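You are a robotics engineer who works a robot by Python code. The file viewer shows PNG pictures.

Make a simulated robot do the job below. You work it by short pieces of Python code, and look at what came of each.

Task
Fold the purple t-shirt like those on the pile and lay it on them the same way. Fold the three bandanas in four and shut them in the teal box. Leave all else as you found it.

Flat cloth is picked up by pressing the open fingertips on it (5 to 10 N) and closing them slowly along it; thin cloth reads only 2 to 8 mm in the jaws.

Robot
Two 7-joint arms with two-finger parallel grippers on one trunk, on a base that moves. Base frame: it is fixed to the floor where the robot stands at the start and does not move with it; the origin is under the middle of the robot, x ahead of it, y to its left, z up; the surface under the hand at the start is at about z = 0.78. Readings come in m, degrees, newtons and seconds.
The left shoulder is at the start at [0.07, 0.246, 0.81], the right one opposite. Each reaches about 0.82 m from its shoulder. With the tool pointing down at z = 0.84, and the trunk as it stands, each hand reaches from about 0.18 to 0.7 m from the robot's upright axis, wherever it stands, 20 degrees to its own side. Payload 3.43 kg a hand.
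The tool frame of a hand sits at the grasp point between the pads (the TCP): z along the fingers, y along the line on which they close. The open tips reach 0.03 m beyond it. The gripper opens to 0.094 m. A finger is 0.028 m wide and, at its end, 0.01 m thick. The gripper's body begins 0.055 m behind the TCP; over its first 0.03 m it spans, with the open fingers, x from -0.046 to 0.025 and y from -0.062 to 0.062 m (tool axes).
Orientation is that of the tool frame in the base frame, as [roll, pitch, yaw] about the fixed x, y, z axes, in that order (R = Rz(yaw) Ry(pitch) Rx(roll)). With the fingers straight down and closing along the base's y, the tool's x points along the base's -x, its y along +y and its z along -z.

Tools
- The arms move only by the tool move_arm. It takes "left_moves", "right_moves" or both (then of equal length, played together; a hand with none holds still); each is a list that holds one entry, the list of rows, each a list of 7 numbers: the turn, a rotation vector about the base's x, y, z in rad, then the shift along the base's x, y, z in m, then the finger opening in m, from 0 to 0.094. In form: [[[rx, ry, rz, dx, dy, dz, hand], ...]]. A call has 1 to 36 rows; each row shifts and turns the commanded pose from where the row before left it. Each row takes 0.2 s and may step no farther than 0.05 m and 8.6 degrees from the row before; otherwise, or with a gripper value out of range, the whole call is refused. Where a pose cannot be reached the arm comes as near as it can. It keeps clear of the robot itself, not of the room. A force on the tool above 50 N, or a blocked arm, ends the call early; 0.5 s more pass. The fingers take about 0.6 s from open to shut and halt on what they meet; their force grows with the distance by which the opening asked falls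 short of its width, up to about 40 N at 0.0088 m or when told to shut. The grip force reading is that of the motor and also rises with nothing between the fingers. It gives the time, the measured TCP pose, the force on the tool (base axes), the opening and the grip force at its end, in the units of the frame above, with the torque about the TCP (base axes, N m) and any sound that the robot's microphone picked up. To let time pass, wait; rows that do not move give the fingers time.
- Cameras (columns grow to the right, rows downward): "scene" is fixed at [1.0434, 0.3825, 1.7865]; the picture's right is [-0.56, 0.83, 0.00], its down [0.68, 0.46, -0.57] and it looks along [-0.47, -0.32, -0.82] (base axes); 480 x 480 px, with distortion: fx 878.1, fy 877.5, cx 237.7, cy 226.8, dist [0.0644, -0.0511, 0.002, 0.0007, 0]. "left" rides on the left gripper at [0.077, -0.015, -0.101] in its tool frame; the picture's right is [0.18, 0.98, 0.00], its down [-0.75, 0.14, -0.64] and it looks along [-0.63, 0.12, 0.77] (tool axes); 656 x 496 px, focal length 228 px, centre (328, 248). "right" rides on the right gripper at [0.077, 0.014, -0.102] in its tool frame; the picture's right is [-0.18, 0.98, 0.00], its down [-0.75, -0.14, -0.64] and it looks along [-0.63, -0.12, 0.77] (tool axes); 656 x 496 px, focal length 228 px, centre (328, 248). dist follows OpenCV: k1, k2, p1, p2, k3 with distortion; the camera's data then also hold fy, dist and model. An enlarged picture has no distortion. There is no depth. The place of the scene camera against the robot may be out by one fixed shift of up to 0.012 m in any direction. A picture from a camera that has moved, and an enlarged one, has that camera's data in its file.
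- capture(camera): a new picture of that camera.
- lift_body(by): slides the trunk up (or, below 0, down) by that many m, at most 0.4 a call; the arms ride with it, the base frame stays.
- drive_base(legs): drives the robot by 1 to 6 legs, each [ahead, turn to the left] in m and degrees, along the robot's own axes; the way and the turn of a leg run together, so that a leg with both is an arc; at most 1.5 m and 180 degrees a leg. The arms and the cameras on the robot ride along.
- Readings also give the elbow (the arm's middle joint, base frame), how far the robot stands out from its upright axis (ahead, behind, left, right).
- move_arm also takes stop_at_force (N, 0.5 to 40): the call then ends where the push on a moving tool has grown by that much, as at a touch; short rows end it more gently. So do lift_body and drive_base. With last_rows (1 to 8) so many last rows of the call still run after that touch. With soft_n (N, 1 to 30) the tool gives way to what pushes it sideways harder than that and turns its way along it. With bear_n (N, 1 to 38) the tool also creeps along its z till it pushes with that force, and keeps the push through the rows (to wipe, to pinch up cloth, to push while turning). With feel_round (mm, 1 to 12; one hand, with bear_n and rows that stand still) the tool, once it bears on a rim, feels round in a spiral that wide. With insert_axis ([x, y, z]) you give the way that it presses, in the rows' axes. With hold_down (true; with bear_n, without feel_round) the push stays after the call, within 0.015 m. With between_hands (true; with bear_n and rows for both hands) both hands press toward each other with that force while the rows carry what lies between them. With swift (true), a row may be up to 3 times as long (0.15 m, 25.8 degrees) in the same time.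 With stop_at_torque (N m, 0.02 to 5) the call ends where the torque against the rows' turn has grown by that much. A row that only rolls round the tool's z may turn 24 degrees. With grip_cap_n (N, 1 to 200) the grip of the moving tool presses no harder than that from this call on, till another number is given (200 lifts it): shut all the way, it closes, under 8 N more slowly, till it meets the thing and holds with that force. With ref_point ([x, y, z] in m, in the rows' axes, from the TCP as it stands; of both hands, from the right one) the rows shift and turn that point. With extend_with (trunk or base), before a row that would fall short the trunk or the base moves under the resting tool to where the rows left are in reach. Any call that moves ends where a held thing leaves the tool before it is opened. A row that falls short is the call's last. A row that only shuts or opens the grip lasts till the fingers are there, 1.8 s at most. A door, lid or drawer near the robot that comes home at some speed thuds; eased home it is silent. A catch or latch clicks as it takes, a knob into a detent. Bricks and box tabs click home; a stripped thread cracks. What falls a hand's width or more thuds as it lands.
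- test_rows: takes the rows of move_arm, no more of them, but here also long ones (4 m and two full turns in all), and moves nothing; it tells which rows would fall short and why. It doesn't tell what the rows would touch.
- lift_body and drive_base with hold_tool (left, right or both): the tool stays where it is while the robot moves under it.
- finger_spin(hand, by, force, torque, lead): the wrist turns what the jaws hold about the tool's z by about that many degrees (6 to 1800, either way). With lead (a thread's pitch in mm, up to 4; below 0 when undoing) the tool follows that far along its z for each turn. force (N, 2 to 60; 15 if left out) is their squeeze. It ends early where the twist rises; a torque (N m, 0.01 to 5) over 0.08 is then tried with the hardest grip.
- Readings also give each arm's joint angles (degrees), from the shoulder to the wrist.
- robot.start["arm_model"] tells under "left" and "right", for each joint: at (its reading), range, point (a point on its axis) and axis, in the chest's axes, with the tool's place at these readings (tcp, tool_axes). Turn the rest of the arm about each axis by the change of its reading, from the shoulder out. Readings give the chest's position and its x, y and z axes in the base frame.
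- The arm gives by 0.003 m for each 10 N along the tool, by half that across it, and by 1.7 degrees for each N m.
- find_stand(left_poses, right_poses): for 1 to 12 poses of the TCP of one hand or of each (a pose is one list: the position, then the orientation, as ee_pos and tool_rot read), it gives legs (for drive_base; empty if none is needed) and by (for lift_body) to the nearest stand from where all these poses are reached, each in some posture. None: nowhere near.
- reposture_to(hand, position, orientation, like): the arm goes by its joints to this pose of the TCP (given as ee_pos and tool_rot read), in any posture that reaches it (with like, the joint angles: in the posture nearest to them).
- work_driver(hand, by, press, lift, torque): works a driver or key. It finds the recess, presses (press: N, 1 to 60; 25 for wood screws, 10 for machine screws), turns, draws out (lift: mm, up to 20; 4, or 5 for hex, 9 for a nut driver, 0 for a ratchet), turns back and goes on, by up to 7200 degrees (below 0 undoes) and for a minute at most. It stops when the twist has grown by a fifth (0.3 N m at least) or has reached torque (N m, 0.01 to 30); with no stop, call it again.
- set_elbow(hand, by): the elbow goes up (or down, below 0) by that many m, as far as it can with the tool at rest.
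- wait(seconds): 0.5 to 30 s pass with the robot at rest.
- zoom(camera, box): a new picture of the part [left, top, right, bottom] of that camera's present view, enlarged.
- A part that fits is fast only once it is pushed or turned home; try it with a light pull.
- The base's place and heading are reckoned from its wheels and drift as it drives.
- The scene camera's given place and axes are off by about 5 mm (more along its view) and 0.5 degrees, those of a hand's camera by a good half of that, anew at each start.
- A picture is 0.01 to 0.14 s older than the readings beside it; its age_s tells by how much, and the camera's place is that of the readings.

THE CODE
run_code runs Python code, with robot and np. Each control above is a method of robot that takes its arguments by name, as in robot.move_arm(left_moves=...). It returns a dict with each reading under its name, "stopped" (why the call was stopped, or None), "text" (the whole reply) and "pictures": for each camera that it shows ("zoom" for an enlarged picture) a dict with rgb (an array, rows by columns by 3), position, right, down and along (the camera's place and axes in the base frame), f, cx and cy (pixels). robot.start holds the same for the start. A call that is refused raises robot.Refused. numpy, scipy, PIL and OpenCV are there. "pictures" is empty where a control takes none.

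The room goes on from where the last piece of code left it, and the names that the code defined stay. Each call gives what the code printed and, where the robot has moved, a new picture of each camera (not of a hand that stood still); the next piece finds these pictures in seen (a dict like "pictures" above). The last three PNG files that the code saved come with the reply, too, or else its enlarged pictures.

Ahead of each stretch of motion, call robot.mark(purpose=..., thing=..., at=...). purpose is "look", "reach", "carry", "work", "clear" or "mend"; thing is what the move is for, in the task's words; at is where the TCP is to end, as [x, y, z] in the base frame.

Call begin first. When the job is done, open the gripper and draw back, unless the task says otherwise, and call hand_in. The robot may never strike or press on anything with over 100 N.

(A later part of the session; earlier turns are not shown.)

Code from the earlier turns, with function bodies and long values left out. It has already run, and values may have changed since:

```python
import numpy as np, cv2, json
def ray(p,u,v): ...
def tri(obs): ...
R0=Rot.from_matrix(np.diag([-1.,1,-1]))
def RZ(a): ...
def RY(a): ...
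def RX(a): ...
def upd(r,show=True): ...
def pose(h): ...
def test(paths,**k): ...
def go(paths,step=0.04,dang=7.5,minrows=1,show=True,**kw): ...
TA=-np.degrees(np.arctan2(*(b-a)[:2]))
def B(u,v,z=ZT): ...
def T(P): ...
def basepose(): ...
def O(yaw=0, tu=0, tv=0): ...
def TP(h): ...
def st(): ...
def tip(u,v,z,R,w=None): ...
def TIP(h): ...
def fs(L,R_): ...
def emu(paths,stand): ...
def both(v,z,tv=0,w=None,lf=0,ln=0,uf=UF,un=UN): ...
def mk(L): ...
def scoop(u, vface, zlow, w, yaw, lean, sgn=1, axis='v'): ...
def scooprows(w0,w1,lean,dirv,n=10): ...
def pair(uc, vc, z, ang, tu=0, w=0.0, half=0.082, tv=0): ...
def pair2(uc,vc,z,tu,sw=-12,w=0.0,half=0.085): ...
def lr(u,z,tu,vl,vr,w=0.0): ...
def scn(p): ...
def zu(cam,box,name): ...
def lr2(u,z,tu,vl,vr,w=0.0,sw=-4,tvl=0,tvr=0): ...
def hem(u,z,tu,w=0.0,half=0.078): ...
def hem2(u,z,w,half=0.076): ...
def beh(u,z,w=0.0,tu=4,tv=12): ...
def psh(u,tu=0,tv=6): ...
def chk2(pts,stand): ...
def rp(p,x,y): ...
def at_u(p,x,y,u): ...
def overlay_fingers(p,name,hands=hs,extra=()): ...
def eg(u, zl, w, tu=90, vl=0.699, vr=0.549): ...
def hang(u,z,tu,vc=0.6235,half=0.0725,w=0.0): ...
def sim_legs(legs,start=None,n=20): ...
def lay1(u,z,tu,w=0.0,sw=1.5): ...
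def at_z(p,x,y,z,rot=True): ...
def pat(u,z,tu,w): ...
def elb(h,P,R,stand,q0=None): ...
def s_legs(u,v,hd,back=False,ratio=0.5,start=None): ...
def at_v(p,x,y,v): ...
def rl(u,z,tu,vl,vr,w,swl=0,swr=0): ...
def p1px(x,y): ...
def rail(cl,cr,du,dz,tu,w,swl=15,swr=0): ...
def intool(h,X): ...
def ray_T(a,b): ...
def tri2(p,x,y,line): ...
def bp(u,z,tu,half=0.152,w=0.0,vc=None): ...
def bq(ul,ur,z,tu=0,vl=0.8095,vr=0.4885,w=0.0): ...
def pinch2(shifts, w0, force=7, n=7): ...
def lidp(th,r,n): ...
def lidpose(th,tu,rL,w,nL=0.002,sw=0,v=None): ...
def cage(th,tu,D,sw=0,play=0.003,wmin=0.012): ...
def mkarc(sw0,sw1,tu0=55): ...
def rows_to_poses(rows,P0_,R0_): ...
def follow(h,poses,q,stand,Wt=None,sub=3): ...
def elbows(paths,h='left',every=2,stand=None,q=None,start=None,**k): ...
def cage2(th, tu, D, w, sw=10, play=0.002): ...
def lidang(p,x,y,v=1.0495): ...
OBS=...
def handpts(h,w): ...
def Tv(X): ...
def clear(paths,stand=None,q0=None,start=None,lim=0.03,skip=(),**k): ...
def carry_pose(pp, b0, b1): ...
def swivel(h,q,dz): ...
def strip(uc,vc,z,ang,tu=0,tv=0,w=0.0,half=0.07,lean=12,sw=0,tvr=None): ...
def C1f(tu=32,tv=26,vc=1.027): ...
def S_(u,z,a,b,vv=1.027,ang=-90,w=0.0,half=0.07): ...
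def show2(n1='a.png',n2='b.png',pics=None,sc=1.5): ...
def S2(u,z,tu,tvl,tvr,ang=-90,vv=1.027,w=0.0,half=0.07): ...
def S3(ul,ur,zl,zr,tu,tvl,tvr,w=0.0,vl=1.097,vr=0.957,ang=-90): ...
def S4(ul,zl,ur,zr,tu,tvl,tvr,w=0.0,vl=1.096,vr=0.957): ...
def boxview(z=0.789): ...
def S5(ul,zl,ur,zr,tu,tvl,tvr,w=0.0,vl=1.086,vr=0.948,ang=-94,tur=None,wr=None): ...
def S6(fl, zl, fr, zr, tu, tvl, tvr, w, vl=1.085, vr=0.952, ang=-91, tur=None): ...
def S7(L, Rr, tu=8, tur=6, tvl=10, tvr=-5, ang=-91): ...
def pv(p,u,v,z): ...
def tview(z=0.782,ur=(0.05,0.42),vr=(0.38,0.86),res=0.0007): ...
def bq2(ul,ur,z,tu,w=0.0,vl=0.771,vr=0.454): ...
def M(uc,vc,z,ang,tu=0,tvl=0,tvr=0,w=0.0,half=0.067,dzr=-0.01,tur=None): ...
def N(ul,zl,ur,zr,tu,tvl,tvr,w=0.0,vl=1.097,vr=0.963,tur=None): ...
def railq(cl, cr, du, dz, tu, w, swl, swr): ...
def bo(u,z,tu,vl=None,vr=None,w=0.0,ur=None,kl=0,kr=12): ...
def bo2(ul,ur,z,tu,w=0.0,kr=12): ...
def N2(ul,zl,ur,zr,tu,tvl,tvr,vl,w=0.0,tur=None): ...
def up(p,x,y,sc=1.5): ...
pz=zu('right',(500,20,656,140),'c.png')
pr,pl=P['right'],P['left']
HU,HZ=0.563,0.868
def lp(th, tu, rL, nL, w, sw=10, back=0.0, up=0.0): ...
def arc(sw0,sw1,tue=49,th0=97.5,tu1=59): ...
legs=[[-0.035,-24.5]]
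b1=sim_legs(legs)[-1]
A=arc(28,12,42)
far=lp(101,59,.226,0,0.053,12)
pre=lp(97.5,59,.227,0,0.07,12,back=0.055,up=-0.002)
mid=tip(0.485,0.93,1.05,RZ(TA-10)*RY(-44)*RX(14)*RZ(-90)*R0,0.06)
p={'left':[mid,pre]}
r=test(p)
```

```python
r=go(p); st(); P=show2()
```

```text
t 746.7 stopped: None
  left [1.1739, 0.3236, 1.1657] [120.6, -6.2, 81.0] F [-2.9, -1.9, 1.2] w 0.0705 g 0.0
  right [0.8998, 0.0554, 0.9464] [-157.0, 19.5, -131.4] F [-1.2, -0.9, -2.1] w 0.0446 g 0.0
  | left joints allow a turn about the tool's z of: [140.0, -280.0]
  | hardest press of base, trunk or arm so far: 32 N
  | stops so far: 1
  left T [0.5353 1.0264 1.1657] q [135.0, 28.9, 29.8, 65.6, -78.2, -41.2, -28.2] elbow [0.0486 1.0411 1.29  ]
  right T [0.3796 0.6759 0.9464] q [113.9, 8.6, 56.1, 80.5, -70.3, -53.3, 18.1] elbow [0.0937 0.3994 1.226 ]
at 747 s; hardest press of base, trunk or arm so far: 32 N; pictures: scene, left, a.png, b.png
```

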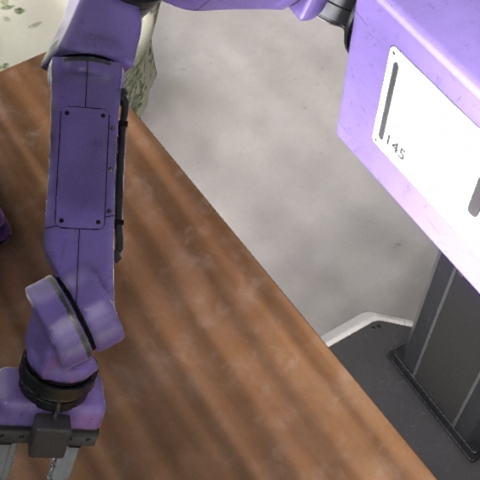

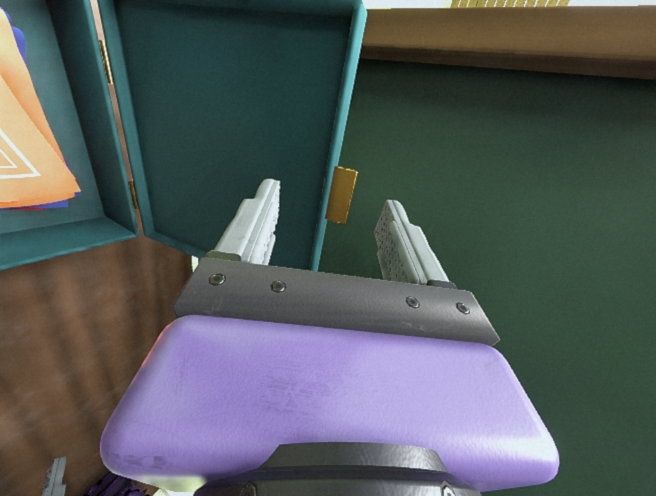

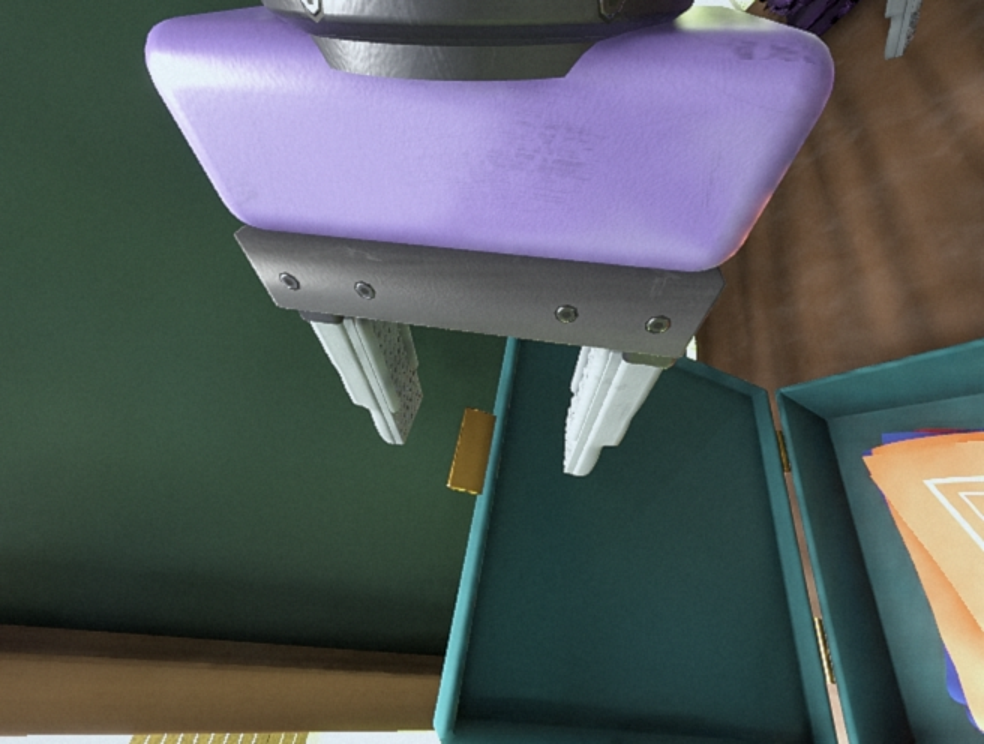

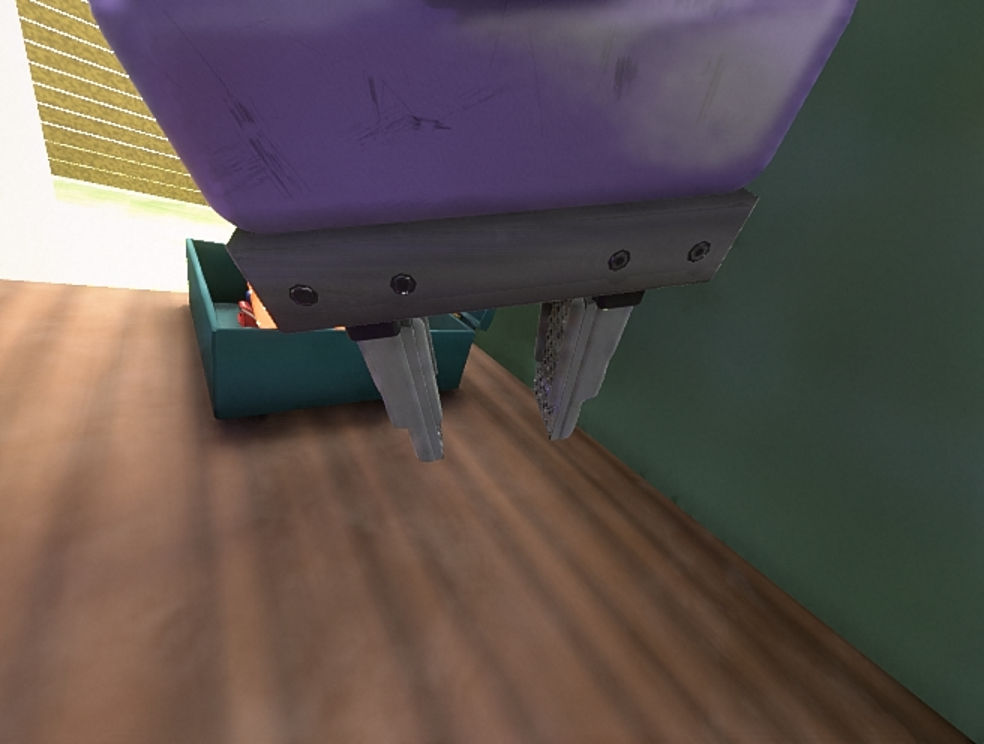

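```python
pz2=zu('left',(270,250,370,350),'a.png'); pz3=zu('left',(480,240,600,480),'b.png')
print(pz2['rgb'].shape,pz3['rgb'].shape)
pl2=P['left']
```

```text
(496, 656, 3) (496, 656, 3)
at 747 s; hardest press of base, trunk or arm so far: 32 N; pictures: a.png, b.png
```

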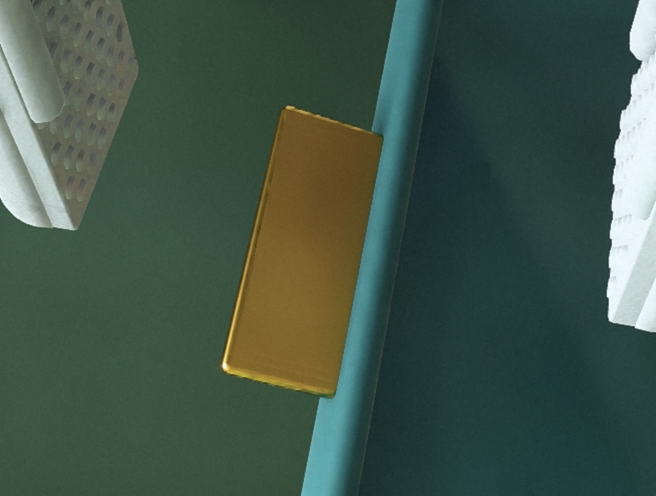

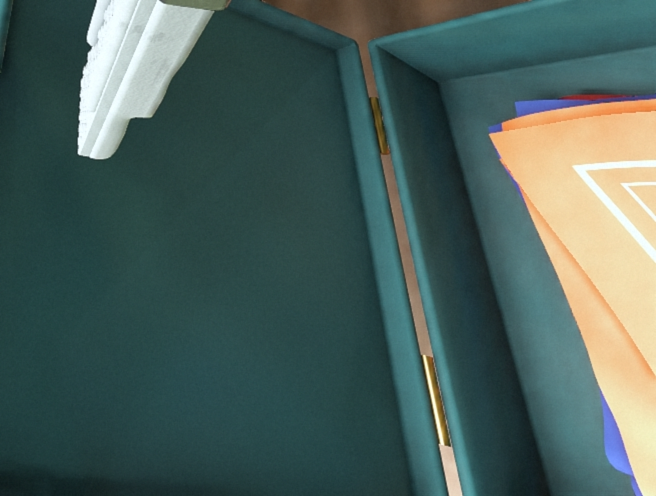

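```python
for nm,a,b in (('left corner',(337,207),(223,372)),('right corner',(610,169),(284,106))):
    X,e=tri([rp(pz,*a),rp(pz2,*b)]); X=T(X); print(nm,X.round(4),np.round(e,4),np.degrees(np.arctan2(X[2]-HZ,HU-X[0])).round(1),np.hypot(X[2]-HZ,HU-X[0]).round(4))
for nm,a,b in (('hinge R right end',(972/2,686/2),(374,98)),('hinge R left end',(921/2,637/2),(385,154)),('hinge L right end',(830/2,548/2),(428,356)),('BR',(1038/2,766/2),(370,41))):
    X,e=tri([rp(pr,*a),rp(pz3,*b)]); print(nm,T(X).round(4),np.round(e,4), at_z(pz3,*b,0.868).round(4))
print(at_z(pz3,445,445,0.868))
# tab by its width
for r_ in (1.13,1.135,1.14,1.145):
    a=at_z(pz2,223,372,r_); b=at_z(pz2,284,106,r_); print(r_,a.round(4),b.round(4),np.linalg.norm(a-b).round(4))
print(lidp(97.5,.277,.002),lidp(99,.277,.002),lidp(100,.277,.002))
```

```text
left corner [0.6081 1.0607 1.1448] [0.0032 0.0032] 99.3 0.2805
right corner [0.6106 1.0137 1.1452] [0.0026 0.0026] 99.7 0.2813
hinge R right end [0.5743 0.9476 0.8671] [0.0043 0.0043] [0.5772 0.9444 0.868 ]
hinge R left end [0.5732 0.9831 0.8663] [0.0046 0.0046] [0.5763 0.9801 0.868 ]
hinge L right end [0.574  1.0834 0.8602] [0.0017 0.0017] [0.5722 1.0823 0.868 ]
BR [0.5729 0.9066 0.8635] [0.0043 0.0043] [0.5742 0.9048 0.868 ]
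[0.5715 1.1178 0.868 ]
1.13 [0.6548 1.054  1.13  ] [0.6577 0.9954 1.13  ] 0.0587
1.135 [0.6413 1.0553 1.135 ] [0.644  1.0003 1.135 ] 0.0551
1.14 [0.6278 1.0567 1.14  ] [0.6304 1.0051 1.14  ] 0.0517
1.145 [0.6143 1.058  1.145 ] [0.6167 1.0099 1.145 ] 0.0482
[0.60113864 1.14236917] [0.60830772 1.1412768 ] [0.61307016 1.14044445]
at 747 s; hardest press of base, trunk or arm so far: 32 N; pictures: none, as the robot has not moved
```

```python
HU,HZ=0.574,0.868; LV=1.033; LY=2.0; RT=0.28
def lu(th,tu,D,w,sw=12,play=0.001):
    # the tab's outer corner lies D behind the upper pad's tip
    ph=np.radians(th-(90-tu))
    r=RT+(play-w)*np.sin(ph)-D*np.cos(ph); n=0.006+(play-w)*np.cos(ph)+D*np.sin(ph)
    print('  th',th,'lower tip',round(r,4),round(n,4))
    return lp(th,tu,r,n,w,sw)
E0=lu(99,59,0.022,0.072,play=0.005)
p={'left':[E0]}
clear(p,skip=('blue','orange','lid'),lim=0.08); test(p)
print(T(E0[0])-TP('left'))
r=go(p,step=0.012); st()
pz4=zu('left',(230,220,410,356),'a.png')
```

```text
th 99 lower tip 0.2096 0.0013
  left 2 rows {'postL': (0.06, 'cam', 1), 'rail': (0.036, 'wrist', 0), 'back': (0.051, 'finger', 1)} joint margin [ 44  44 109  36  89 125 128]
every row is in reach
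[ 0.0643  0.0013 -0.0436]
t 748.7 stopped: None
  left [1.2333, 0.3007, 1.1226] [120.5, -5.9, 80.5] F [-4.1, -1.5, 2.3] w 0.0705 g 0.4
  right [0.8997, 0.0557, 0.9466] [-156.9, 19.5, -131.4] F [-0.8, -0.8, -2.0] w 0.0446 g 0.0
  | left joints allow a turn about the tool's z of: [130.0, -250.0]
  | hardest press of base, trunk or arm so far: 32 N
  | stops so far: 1
  left T [0.599  1.0271 1.1226] q [114.8, 20.9, 38.1, 37.4, -68.0, -38.8, -45.1] elbow [0.1055 0.9981 1.219 ]
  right T [0.3794 0.6762 0.9466] q [113.9, 8.6, 56.1, 80.5, -70.3, -53.3, 18.1] elbow [0.0934 0.4004 1.226 ]
at 749 s; hardest press of base, trunk or arm so far: 32 N; pictures: scene, left, a.png
```

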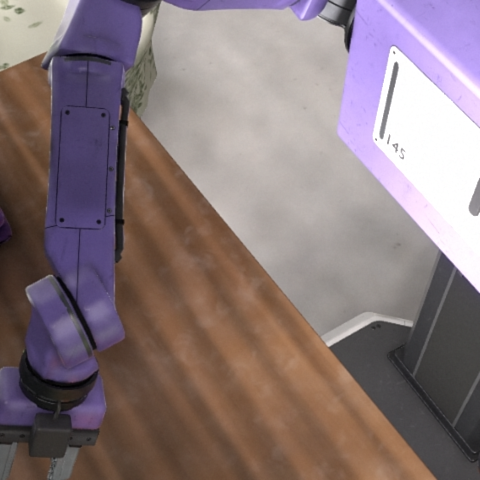

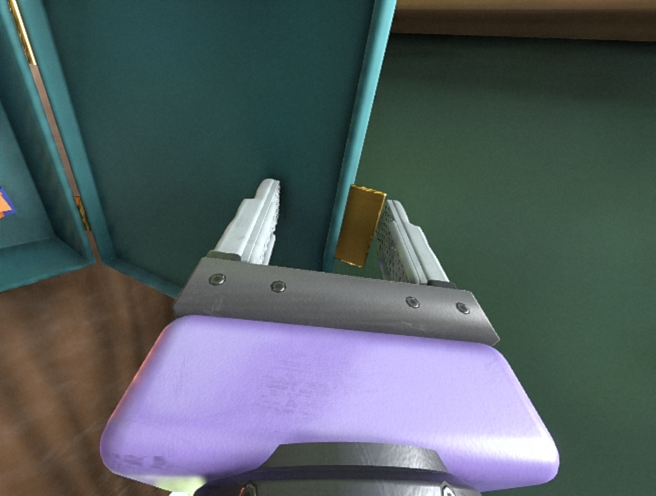

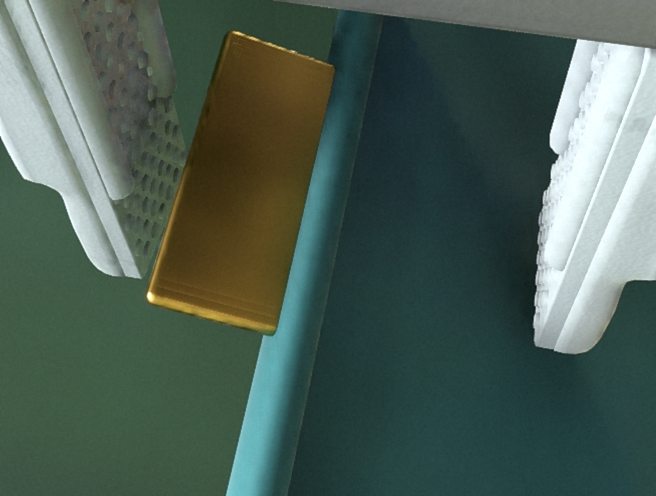

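```python
Pp,R=pose('left')
for nm,a,b in (('left corner',(223,372),(148,299)),('right corner',(284,106),(229,32))):
    X,e=tri([rp(pz2,*a),rp(pz4,*b)]); print(nm,T(X).round(4),np.round(e,4),'tool',R.inv().apply(X-Pp).round(4))
for z_ in (1.135,1.14,1.143,1.146):
    a=at_z(pz4,148,299,z_); b=at_z(pz4,229,32,z_); print(z_,a.round(4),b.round(4),np.linalg.norm(a-b).round(4),R.inv().apply(B(*a)-Pp).round(4),R.inv().apply(B(*b)-Pp).round(4))
# the pad's near tip corner
_,x_,y_=rp(pz4,142,279); d=R.inv().apply(ray(pz4,x_,y_)); o=R.inv().apply(pz4['position']-Pp); print(o+d*(0.03-o[2])/d[2])
_,x_,y_=rp(pz4,535,346); d=R.inv().apply(ray(pz4,x_,y_)); print(o+d*(0.03-o[2])/d[2])
```

```text
left corner [0.6199 1.0571 1.1428] [0.0004 0.0004] tool [0.0269 0.0286 0.0142]
right corner [0.6236 1.0074 1.1423] [0.0002 0.0002] tool [-0.0223  0.0292  0.0059]
1.135 [0.6549 1.0508 1.135 ] [0.6573 0.989  1.135 ] 0.0618 [0.0126 0.0399 0.0457] [-0.048   0.0399  0.0334]
1.14 [0.6318 1.0547 1.14  ] [0.6339 1.0016 1.14  ] 0.0531 [0.0218 0.0324 0.0249] [-0.0303  0.0324  0.0143]
1.143 [0.618  1.0571 1.143 ] [0.6199 1.0093 1.143 ] 0.0478 [0.0273 0.0279 0.0125] [-0.0195  0.0279  0.003 ]
1.146 [0.6041 1.0595 1.146 ] [0.6058 1.0169 1.146 ] 0.0426 [ 0.0329  0.0233 -0.    ] [-0.0089  0.0234 -0.0085]
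[0.01617114 0.0365342  0.03      ]
[ 0.01594871 -0.03138899  0.03      ]
at 749 s; hardest press of base, trunk or arm so far: 32 N; pictures: none, as the robot has not moved
```

```python
RT=0.279
K1=[lu(99.5,59,0.022,0.067,play=0.0005),lu(94,59,0.022,0.055,play=0.0005),lu(88,59,0.023,0.046,play=0.001),lp(79,58,0.231,0.003,0.043,14)]
p={'left':K1}
clear(p,skip=('blue','orange','lid'),lim=0.08,step=0.012); elbows(p,step=0.012); test(p,step=0.012)
robot.mark(purpose='work',thing='lid of the teal box',at=[float(x) for x in lp(0,42,.266,-.011,.042,28)[0]])
r=go(p,step=0.008,stop_at_force=9); st()
pz5=zu('left',(230,220,410,356),'a.png')
```

```text
th 99.5 lower tip 0.2091 0.0021
  th 94 lower tip 0.2205 0.0009
  th 88 lower tip 0.2287 0.0008
  left 8 rows {'postL': (0.059, 'cam', 1), 'rail': (0.049, 'wrist', 3), 'back': (0.055, 'finger', 0)} joint margin [ 31  44 111  38  79 126 130]
left elbow v max 1.037 at [0.042 1.037 1.303] u max 0.105 | j5 -85.0 -70.0 j2 21.0 j4 75.0 j7 -42.0 -16.0 end [0.042 1.037 1.303]
every row is in reach
t 752.9 stopped: None
  left [1.1565, 0.3291, 1.1323] [120.5, -7.3, 82.4] F [-2.3, -0.9, 5.6] w 0.0443 g 1.6
  right [0.8995, 0.0557, 0.9467] [-156.9, 19.5, -131.4] F [-0.8, -0.8, -2.8] w 0.0446 g 0.0
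  | left joints allow a turn about the tool's z of: [150.0, -190.0]
  | hardest press of base, trunk or arm so far: 32 N
  | stops so far: 1
  left T [0.5171 1.0251 1.1323] q [137.6, 29.0, 24.6, 74.5, -87.8, -39.7, -15.5] elbow [0.0412 1.0436 1.297 ]
  right T [0.3792 0.6761 0.9467] q [113.9, 8.7, 56.1, 80.5, -70.2, -53.3, 18.1] elbow [0.0937 0.3994 1.226 ]
at 753 s; hardest press of base, trunk or arm so far: 32 N; pictures: scene, left, a.png
```

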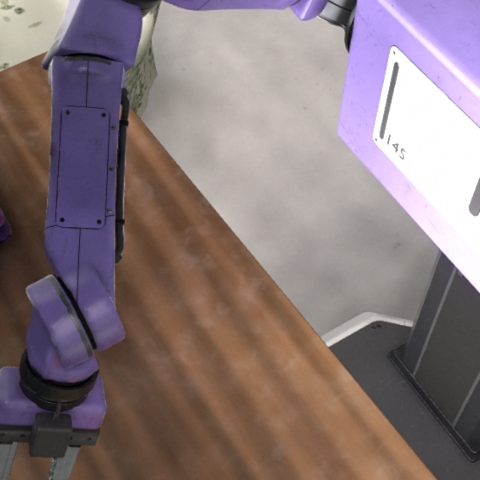

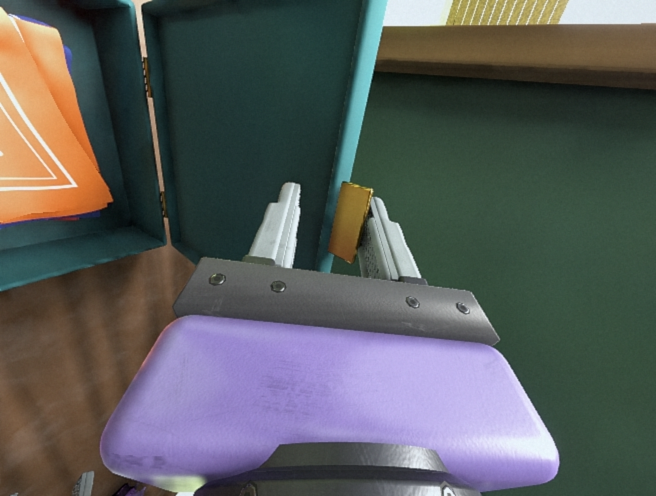

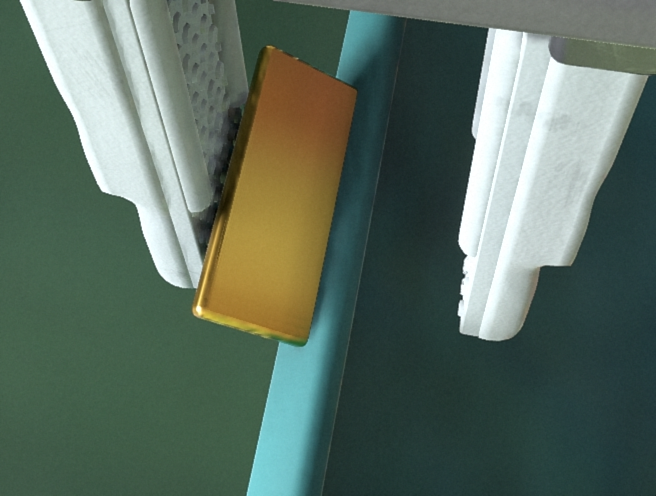

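```python
Pp,R=pose('left')
for z_ in (1.14,1.143,1.146):
    a=at_z(pz5,194,314,z_); b=at_z(pz5,264,45,z_); print(z_,a.round(4),b.round(4),np.linalg.norm(a-b).round(4),R.inv().apply(B(*a)-Pp).round(4),R.inv().apply(B(*b)-Pp).round(4))
K2=[lp(70,57,.236,.001,.042,17),lp(60,55,.237,.002,.037,20),lp(50,53,.238,.002,.034,23),lp(40,51,.244,.001,.034,26)]
p={'left':K2}
clear(p,skip=('blue','orange','lid'),lim=0.08,step=0.015); elbows(p,step=0.015); test(p,step=0.015)
```

```text
1.14 [0.5562 1.0528 1.14  ] [0.5585 0.9973 1.14  ] 0.0555 [0.0182 0.0273 0.0357] [-0.0357  0.0276  0.0225]
1.143 [0.5456 1.0541 1.143 ] [0.5478 1.0026 1.143 ] 0.0515 [0.0224 0.0244 0.0258] [-0.0277  0.0247  0.0136]
1.146 [0.5351 1.0555 1.146 ] [0.5371 1.0079 1.146 ] 0.0476 [0.0267 0.0216 0.0161] [-0.0196  0.0218  0.0048]
  left 11 rows {'postL': (0.078, 'cam', 0), 'rail': (0.069, 'wrist', 0)} joint margin [ 16  50 124  33  69 106 154]
left elbow v max 1.05 at [0.004 1.05  1.33 ] u max 0.032 | j5 -95.0 -90.0 j2 27.0 j4 111.0 j7 -11.0 18.0 end [-0.013  1.042  1.347]
every row is in reach
at 753 s; hardest press of base, trunk or arm so far: 32 N; pictures: scene
```

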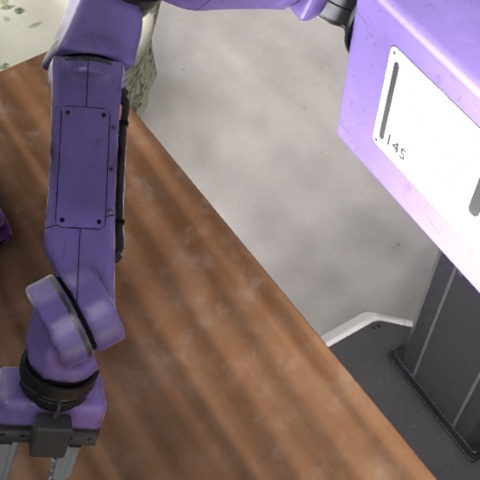

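```python
Pp,R=pose('left'); loc=R.inv().apply(B(lidp(83.6,RT,0.006)[0],1.032,lidp(83.6,RT,0.006)[1])-Pp); print(loc, 'D',0.03-loc[2]+0.003,'play',0.0443/2-loc[1])
K2=[lu(76,54,0.015,0.036,16,play=-0.002),lu(68,49,0.016,0.028,19,play=-0.001),lu(58,46,0.018,0.024,22,play=0.0)]
p={'left':K2}
clear(p,skip=('blue','orange','lid'),lim=0.08,step=0.015); elbows(p,step=0.015); r=test(p,step=0.015)
```

```text
[0.00073191 0.02823235 0.02103905] D 0.011960947060275184 play -0.0060823454373491286
  th 76 lower tip 0.2431 -0.0135
  th 68 lower tip 0.2516 -0.0126
  th 58 lower tip 0.2557 -0.0129
  left 8 rows {'postL': (0.077, 'cam', 0), 'rail': (0.061, 'wrist', 0)} joint margin [ 17  52 123  47  78 106 156]
left elbow v max 1.052 at [-0.004  1.052  1.335] u max 0.033 | j5 -86.0 -78.0 j2 29.0 j4 97.0 j7 -16.0 -8.0 end [-0.009  1.052  1.339]
every row is in reach
at 753 s; hardest press of base, trunk or arm so far: 32 N; pictures: scene
```

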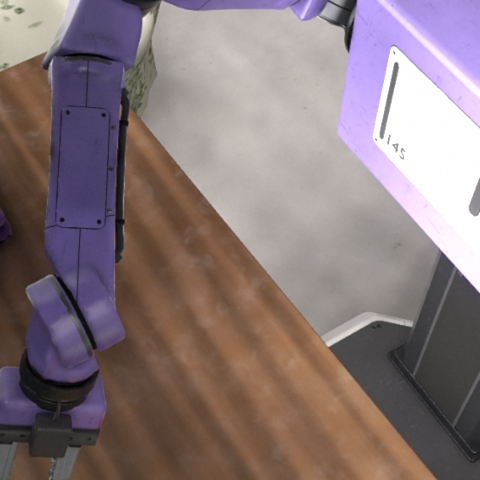

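```python
RT=0.2765
K2=[lu(76,54,0.015,0.036,16,play=0.0),lu(68,49,0.016,0.028,19,play=0.0),lu(58,46,0.018,0.024,22,play=0.0)]
p={'left':K2}
r=go(p,step=0.012); st()
pz6=zu('left',(230,220,410,356),'a.png')
```

```text
th 76 lower tip 0.2419 -0.0119
  th 68 lower tip 0.2495 -0.0117
  th 58 lower tip 0.2532 -0.0129
t 755.6 stopped: None
  left [1.0584, 0.3575, 1.1048] [132.4, -15.2, 86.4] F [-2.1, -2.2, 0.7] w 0.0248 g 0.2
  right [0.9001, 0.0552, 0.9464] [-157.0, 19.5, -131.4] F [-1.7, -0.4, -2.6] w 0.0446 g 0.0
  | left joints allow a turn about the tool's z of: [160.0, -240.0]
  | hardest press of base, trunk or arm so far: 32 N
  | stops so far: 1
  left T [0.4155 1.0153 1.1048] q [151.5, 29.6, 19.3, 96.0, -77.7, -57.7, -8.7] elbow [-0.0058  1.0507  1.336 ]
  right T [0.38   0.6759 0.9464] q [114.0, 8.7, 56.1, 80.4, -70.2, -53.3, 18.1] elbow [0.0928 0.3991 1.226 ]
at 756 s; hardest press of base, trunk or arm so far: 32 N; pictures: scene, left, a.png
```

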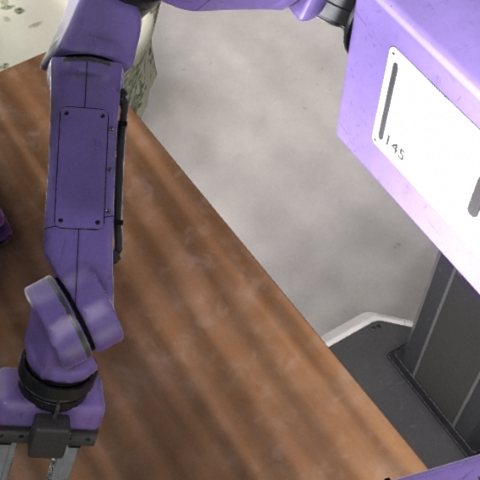

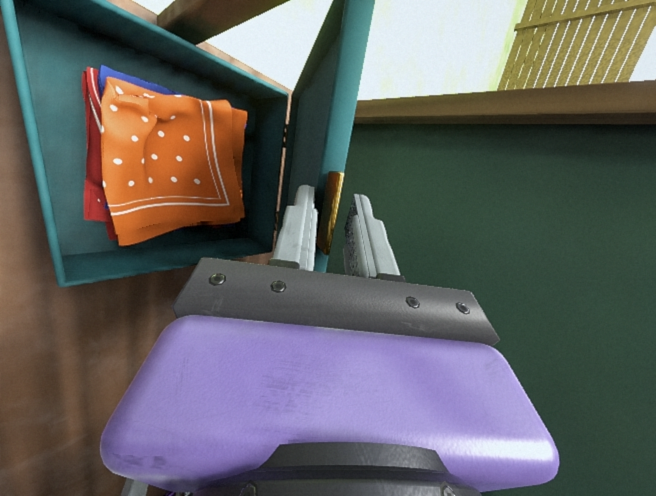

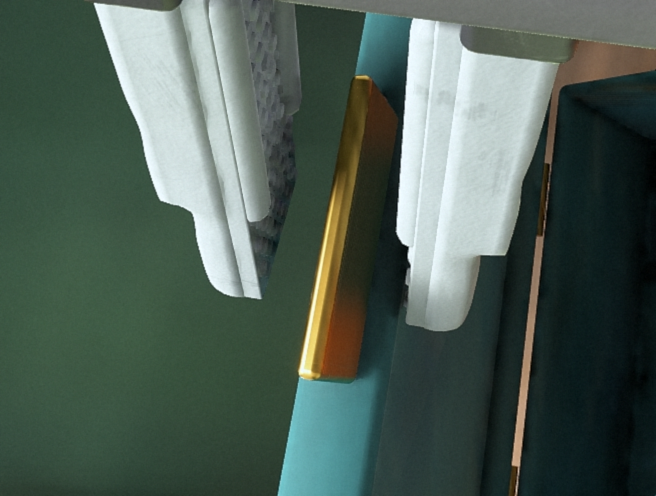

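```python
P=show2(); pl3=P['left']
for xy in ((58,286),(26,140),(1,25),(274,253),(291,90)):
    print(xy,at_z(pl3,*xy,0.867,rot=False).round(4))
def le(th,tu,D,w,sw,drop=0.0):
    ph=np.radians(th-(90-tu))
    r=0.277-D*np.cos(ph); n=0.002+D*np.sin(ph)-drop
    print('  th',th,'lower tip',round(r,4),round(n,4),'upper tip',round(r+w*np.sin(ph),4),round(n+w*np.cos(ph),4))
    return lp(th,tu,r,n,w,sw)
K3=[le(43,46,0.022,0.026,25),le(30,45,0.021,0.03,27),le(17,44,0.019,0.038,28),le(6,43,0.018,0.048,28)]
K4=[le(0,43,0.017,0.054,28),le(0,43,0.017,0.054,28,drop=0.007)]
p={'left':K3+K4}
clear(p,skip=('blue','orange','lid'),lim=0.08,step=0.02); elbows(p,step=0.02); r=test(p,step=0.02)
zu('left',(395,230,640,440),'b.png');
```

```text
(58, 286) [0.3185 0.8992 0.867 ]
(26, 140) [0.3128 1.0307 0.867 ]
(1, 25) [0.3096 1.1052 0.867 ]
(274, 253) [0.5764 0.9039 0.867 ]
(291, 90) [0.5661 1.1649 0.867 ]
  th 43 lower tip 0.255 0.0016 upper tip 0.2545 0.0276
  th 30 lower tip 0.2567 -0.0034 upper tip 0.249 0.0255
  th 17 lower tip 0.2604 -0.0072 upper tip 0.242 0.026
  th 6 lower tip 0.2634 -0.0098 upper tip 0.2319 0.0264
  th 0 lower tip 0.2654 -0.0104 upper tip 0.2259 0.0264
  th 0 lower tip 0.2654 -0.0174 upper tip 0.2259 0.0194
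  left 13 rows {'boxF': (0.001, 'finger', 12), 'boxR': (0.058, 'body', 12)} joint margin [ 14  47 130  22  54 101 129]
left elbow v max 1.051 at [-0.013  1.051  1.342] u max 0.052 | j5 -110.0 -80.0 j2 24.0 j4 122.0 j7 -3.0 43.0 end [0.052 1.028 1.297]
every row is in reach
at 756 s; hardest press of base, trunk or arm so far: 32 N; pictures: scene, a.png, b.png
```

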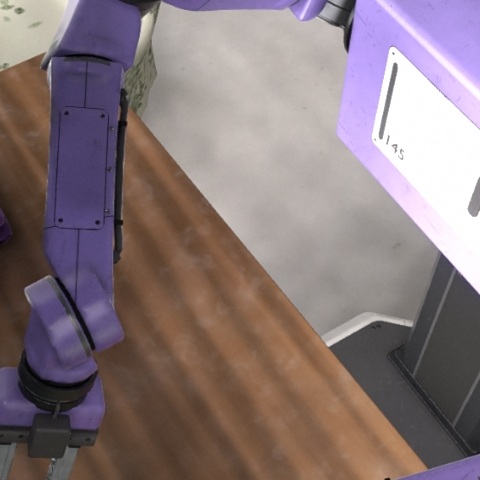

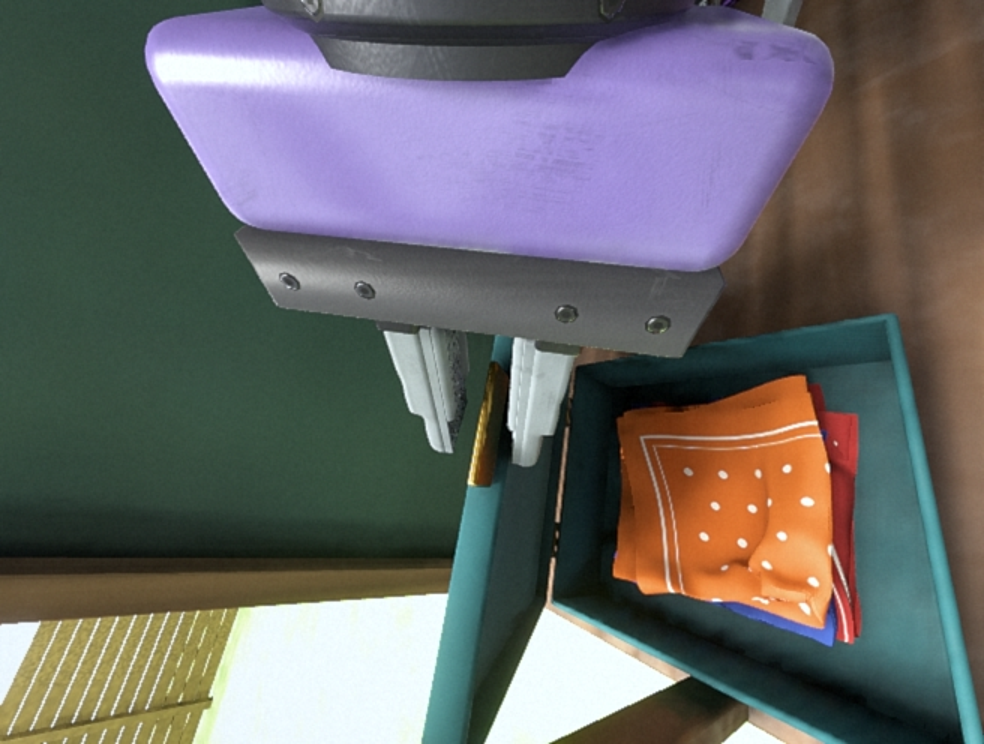

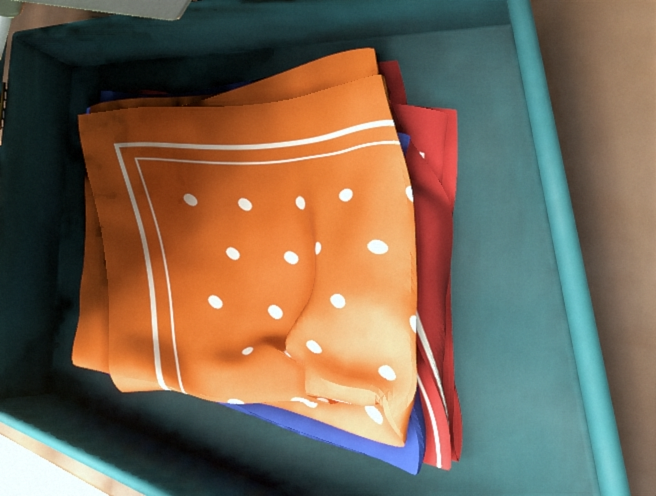

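```python
K3=[le(43,46,0.022,0.026,25),le(30,45,0.020,0.03,27),le(17,44,0.018,0.038,28),le(6,43,0.016,0.048,28)]
r=go({'left':K3},step=0.02); st()
pz7=zu('left',(230,220,410,356),'a.png')
```

```text
th 43 lower tip 0.255 0.0016 upper tip 0.2545 0.0276
  th 30 lower tip 0.2577 -0.0032 upper tip 0.2499 0.0258
  th 17 lower tip 0.2613 -0.0067 upper tip 0.2428 0.0265
  th 6 lower tip 0.2649 -0.0085 upper tip 0.2334 0.0277
t 758.4 stopped: None
  left [0.9546, 0.3925, 0.927] [133.4, -20.2, 90.5] F [-2.5, -1.6, 0.2] w 0.0483 g 0.5
  right [0.8998, 0.0555, 0.9464] [-157.0, 19.5, -131.4] F [-1.9, 0.1, -2.5] w 0.0446 g 0.1
  | left joints allow a turn about the tool's z of: [220.0, -140.0]
  | hardest press of base, trunk or arm so far: 32 N
  | stops so far: 1
  left T [0.3061 1.0095 0.927 ] q [142.7, 25.3, 10.2, 120.9, -105.5, -62.8, 36.8] elbow [0.0291 1.0334 1.317 ]
  right T [0.3796 0.676  0.9464] q [113.9, 8.6, 56.1, 80.4, -70.4, -53.2, 18.2] elbow [0.0934 0.4004 1.227 ]
at 758 s; hardest press of base, trunk or arm so far: 32 N; pictures: scene, left, a.png
```

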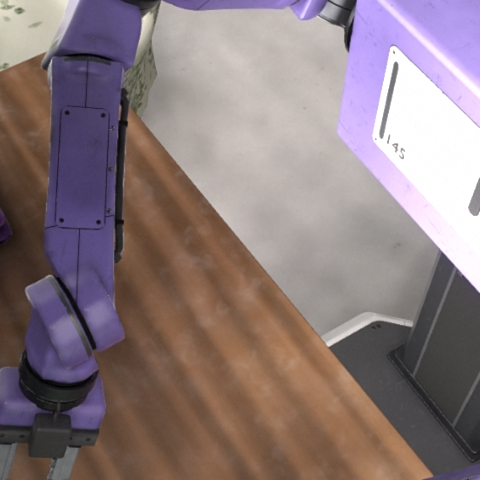

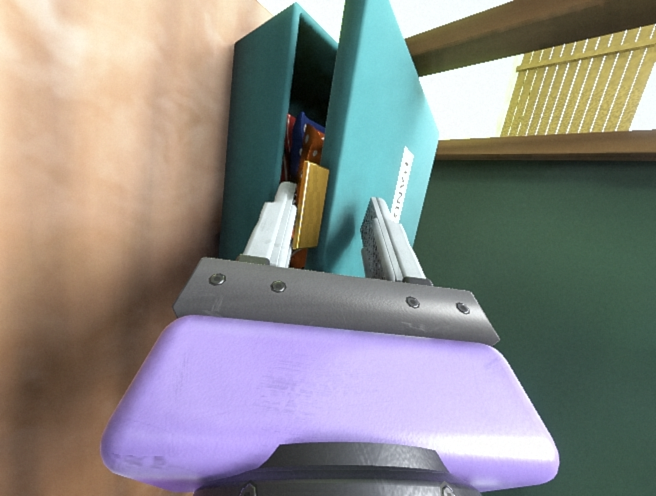

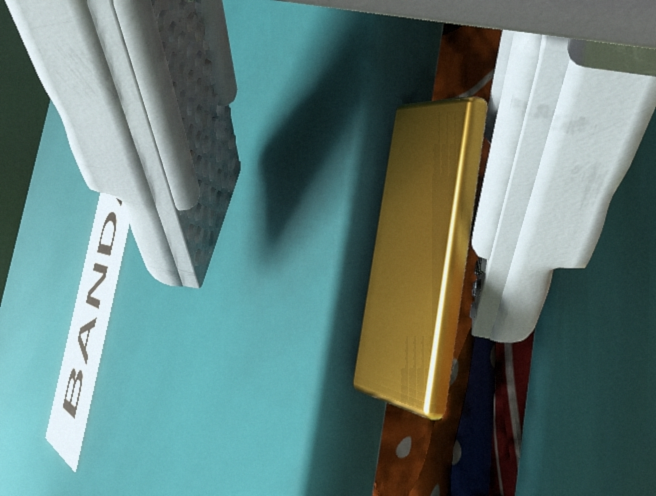

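```python
K4=[le(0,43,0.014,0.054,28),le(0,43,0.013,0.056,28,drop=0.007)]
r=go({'left':K4},step=0.005); st()
pz8=zu('left',(200,200,440,400),'a.png'); zu('right',(110,130,350,300),'b.png');
```

```text
th 0 lower tip 0.2675 -0.0082 upper tip 0.228 0.0286
  th 0 lower tip 0.2681 -0.0145 upper tip 0.2272 0.0237
t 760.4 stopped: None
  left [0.953, 0.3933, 0.8964] [133.4, -20.3, 90.0] F [-3.2, -1.2, 0.2] w 0.0564 g 0.9
  right [0.9001, 0.0555, 0.9463] [-157.0, 19.5, -131.4] F [-1.0, -1.5, -2.6] w 0.0446 g 0.1
  | left joints allow a turn about the tool's z of: [180.0, -140.0]
  | hardest press of base, trunk or arm so far: 32 N
  | stops so far: 1
  left T [0.3043 1.0096 0.8964] q [137.3, 24.7, 10.2, 119.8, -110.1, -63.3, 41.9] elbow [0.0477 1.03   1.3   ]
  right T [0.3799 0.6761 0.9463] q [113.9, 8.6, 56.1, 80.4, -70.3, -53.2, 18.1] elbow [0.0937 0.3994 1.227 ]
at 760 s; hardest press of base, trunk or arm so far: 32 N; pictures: scene, left, a.png, b.png
```

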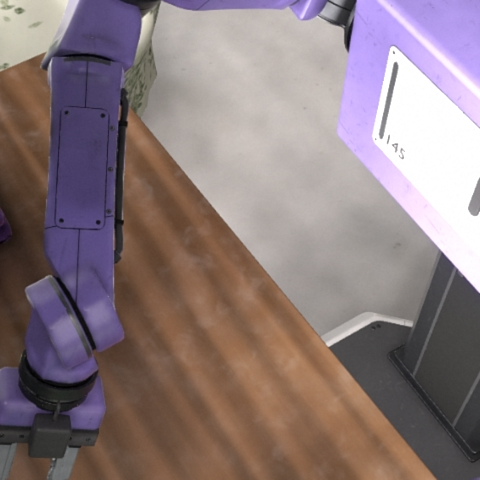

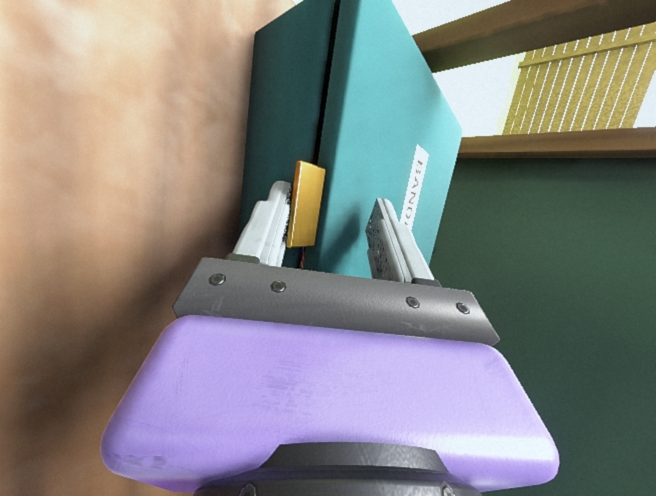

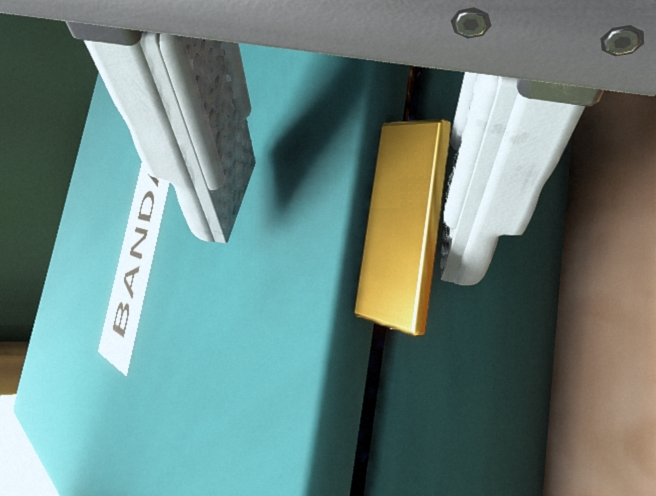

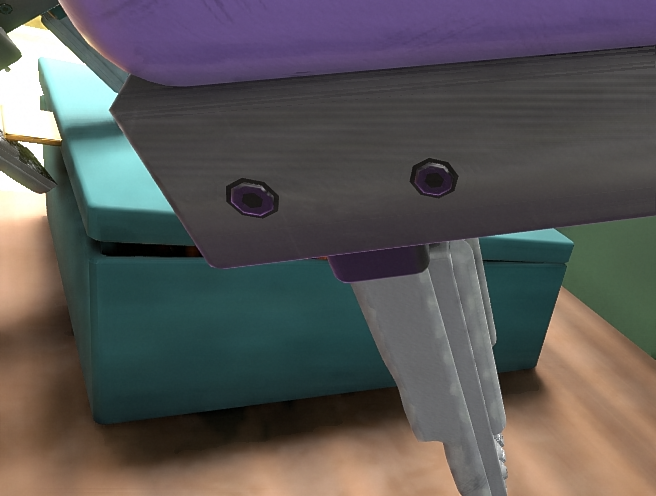

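```python
K5=[lp(0,43,0.2705,-0.0245,0.070,28)]
r=go({'left':K5},minrows=4); st()
pz8=zu('left',(200,200,440,400),'a.png'); zu('right',(100,140,220,240),'b.png');
```

```text
t 761.8 stopped: None
  left [0.9569, 0.3919, 0.8912] [133.5, -19.8, 90.5] F [-1.9, -1.7, 0.9] w 0.0697 g 0.1
  right [0.9001, 0.0553, 0.9462] [-157.0, 19.5, -131.4] F [-1.1, -1.2, -2.6] w 0.0446 g 0.0
  | left joints allow a turn about the tool's z of: [180.0, -140.0]
  | heard: thud
  | hardest press of base, trunk or arm so far: 32 N
  | stops so far: 1
  left T [0.3085 1.0098 0.8912] q [136.0, 24.5, 10.5, 118.4, -110.0, -62.8, 42.1] elbow [0.0515 1.0283 1.296 ]
  right T [0.38   0.676  0.9462] q [113.9, 8.6, 56.1, 80.4, -70.3, -53.2, 18.1] elbow [0.0937 0.3994 1.227 ]
at 762 s; hardest press of base, trunk or arm so far: 32 N; pictures: scene, left, a.png, b.png
```

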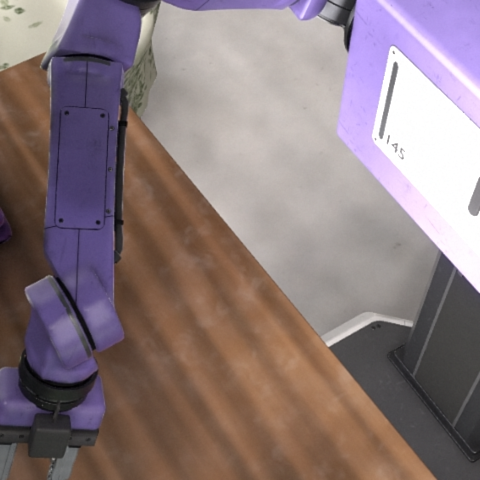

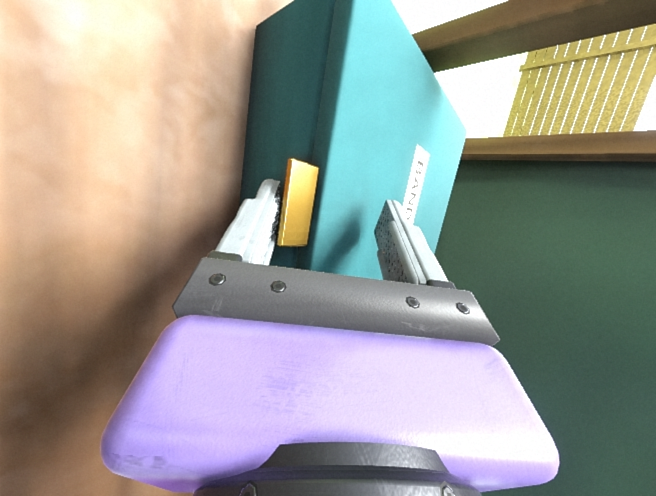

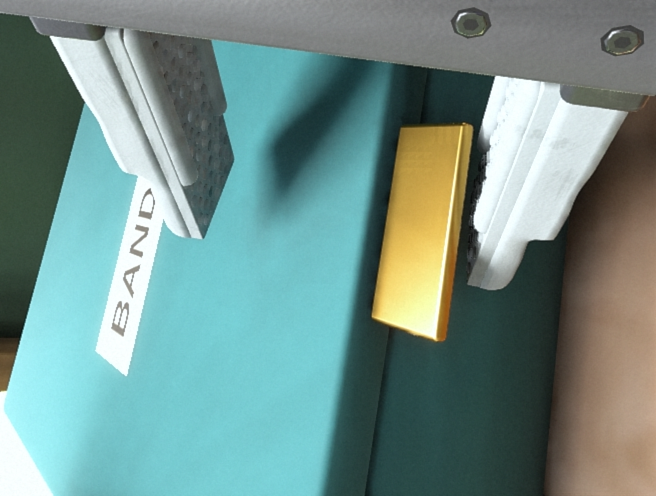

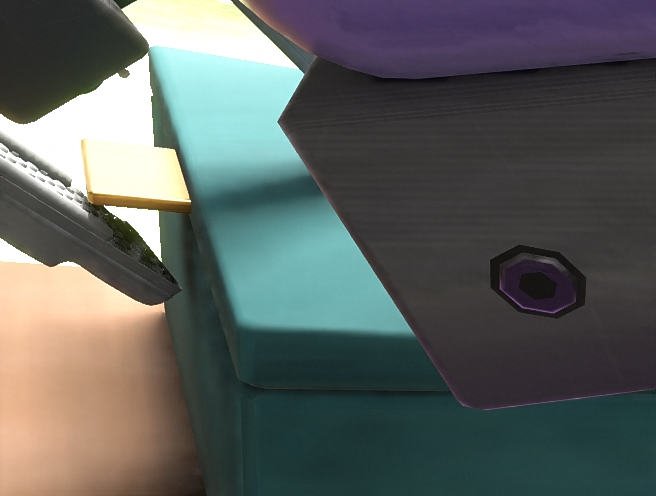

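```python
OBS['lidshut']=((0.31,0.575),(0.9,1.16),(0.868,0.884))
Pl,Rl=pose('left'); Pr,Rr=pose('right')
print((RZ(-TA)*Rr*R0.inv()).as_euler('zyx',degrees=True),(RZ(-TA)*Rl*R0.inv()).as_euler('zyx',degrees=True))
l1=(B(*(T(Pl)+np.array([-0.026,-0.006,0.002]))),Rl,0.07)
l2=tip(0.29,0.985,0.93,RZ(TA)*RY(-38)*RX(25)*RZ(-90)*R0,0.07)
l3=tip(0.29,0.90,0.99,RZ(TA)*RY(-30)*RX(15)*RZ(-80)*R0,0.07)
r1=(Pr,Rr,0.045)
r2=tip(0.36,0.59,0.96,O(45,20,4),0.06)
r3=tip(0.30,0.46,1.0,O(0,15,0),0.07)
p={'left':[l1,l2,l3],'right':[r1,r2,r3]}
clear(p,skip=('blue','orange','lid'),lim=0.06); elbows(p); elbows(p,h='right'); r=test(p)
```

```text
[ 68.84558025 -28.13349171  10.27610631] [-64.07027685 -35.71605024  37.09002949]
  left 10 rows {'boxF': (0.03, 'finger', 0), 'lidshut': (0.013, 'finger', 0)} joint margin [ 13  47 122  16  54  98 126]
  right 10 rows {} joint margin [ 27  32  91  39  95  93 107]
left elbow v max 1.035 at [-0.022  1.035  1.357] u max 0.043 | j5 -110.0 -68.0 j2 24.0 j4 128.0 j7 13.0 46.0 end [-0.023  1.032  1.359]
right elbow v max 0.4 at [0.095 0.4   1.229] u max 0.095 | j5 -69.0 -44.0 j2 9.0 j4 105.0 j7 20.0 65.0 end [-0.016  0.267  1.304]
every row is in reach
at 762 s; hardest press of base, trunk or arm so far: 32 N; pictures: scene
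```

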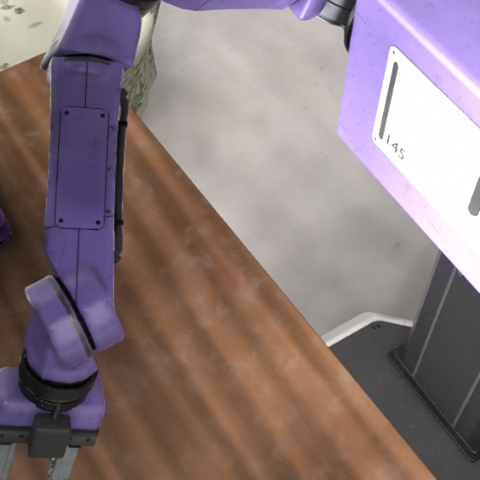

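```python
l3=tip(0.28,0.83,1.0,RZ(TA)*RY(-26)*RX(10)*RZ(-75)*R0,0.07)
p={'left':[l1,l2,l3],'right':[r1,r2,r3]}
clear(p,skip=('blue','orange','lid'),lim=0.06,step=0.025); elbows(p); t=test(p,step=0.025)
if 'every row' in t['text']:
    robot.mark(purpose='clear',thing='teal box',at=[float(x) for x in l3[0]])
    r=go(p,step=0.025); st(); P=show2()
```

```text
left 12 rows {'boxF': (0.029, 'finger', 0), 'lidshut': (0.011, 'finger', 0)} joint margin [ 14  44 113  16  54  98 125]
  right 12 rows {} joint margin [ 27  32  91  39  93  93 107]
left elbow v max 1.034 at [-0.018  1.034  1.355] u max 0.043 | j5 -110.0 -56.0 j2 21.0 j4 128.0 j7 15.0 46.0 end [-0.011  1.007  1.362]
every row is in reach
t 765.0 stopped: None
  left [0.8497, 0.2357, 1.0264] [152.3, -1.9, 86.0] F [-0.9, -0.8, 0.7] w 0.0697 g 0.0
  right [0.7383, -0.1127, 1.0287] [-180.0, 15.0, 158.3] F [-0.8, -0.2, -1.4] w 0.0686 g 0.1
  | left joints allow a turn about the tool's z of: [200.0, -200.0]
  | right joints allow a turn about the tool's z of: [170.0, -260.0]
  | hardest press of base, trunk or arm so far: 32 N
  | stops so far: 1
  left T [0.2665 0.825  1.0264] q [154.1, 21.9, 33.7, 118.4, -56.1, -61.8, 15.4] elbow [-0.0129  1.0091  1.36  ]
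  right T [0.2916 0.4601 1.0287] q [142.8, 36.0, 39.1, 104.6, -43.9, -70.2, 64.8] elbow [-0.0167  0.2684  1.306 ]
at 765 s; hardest press of base, trunk or arm so far: 32 N; pictures: scene, right, left, a.png, b.png
```

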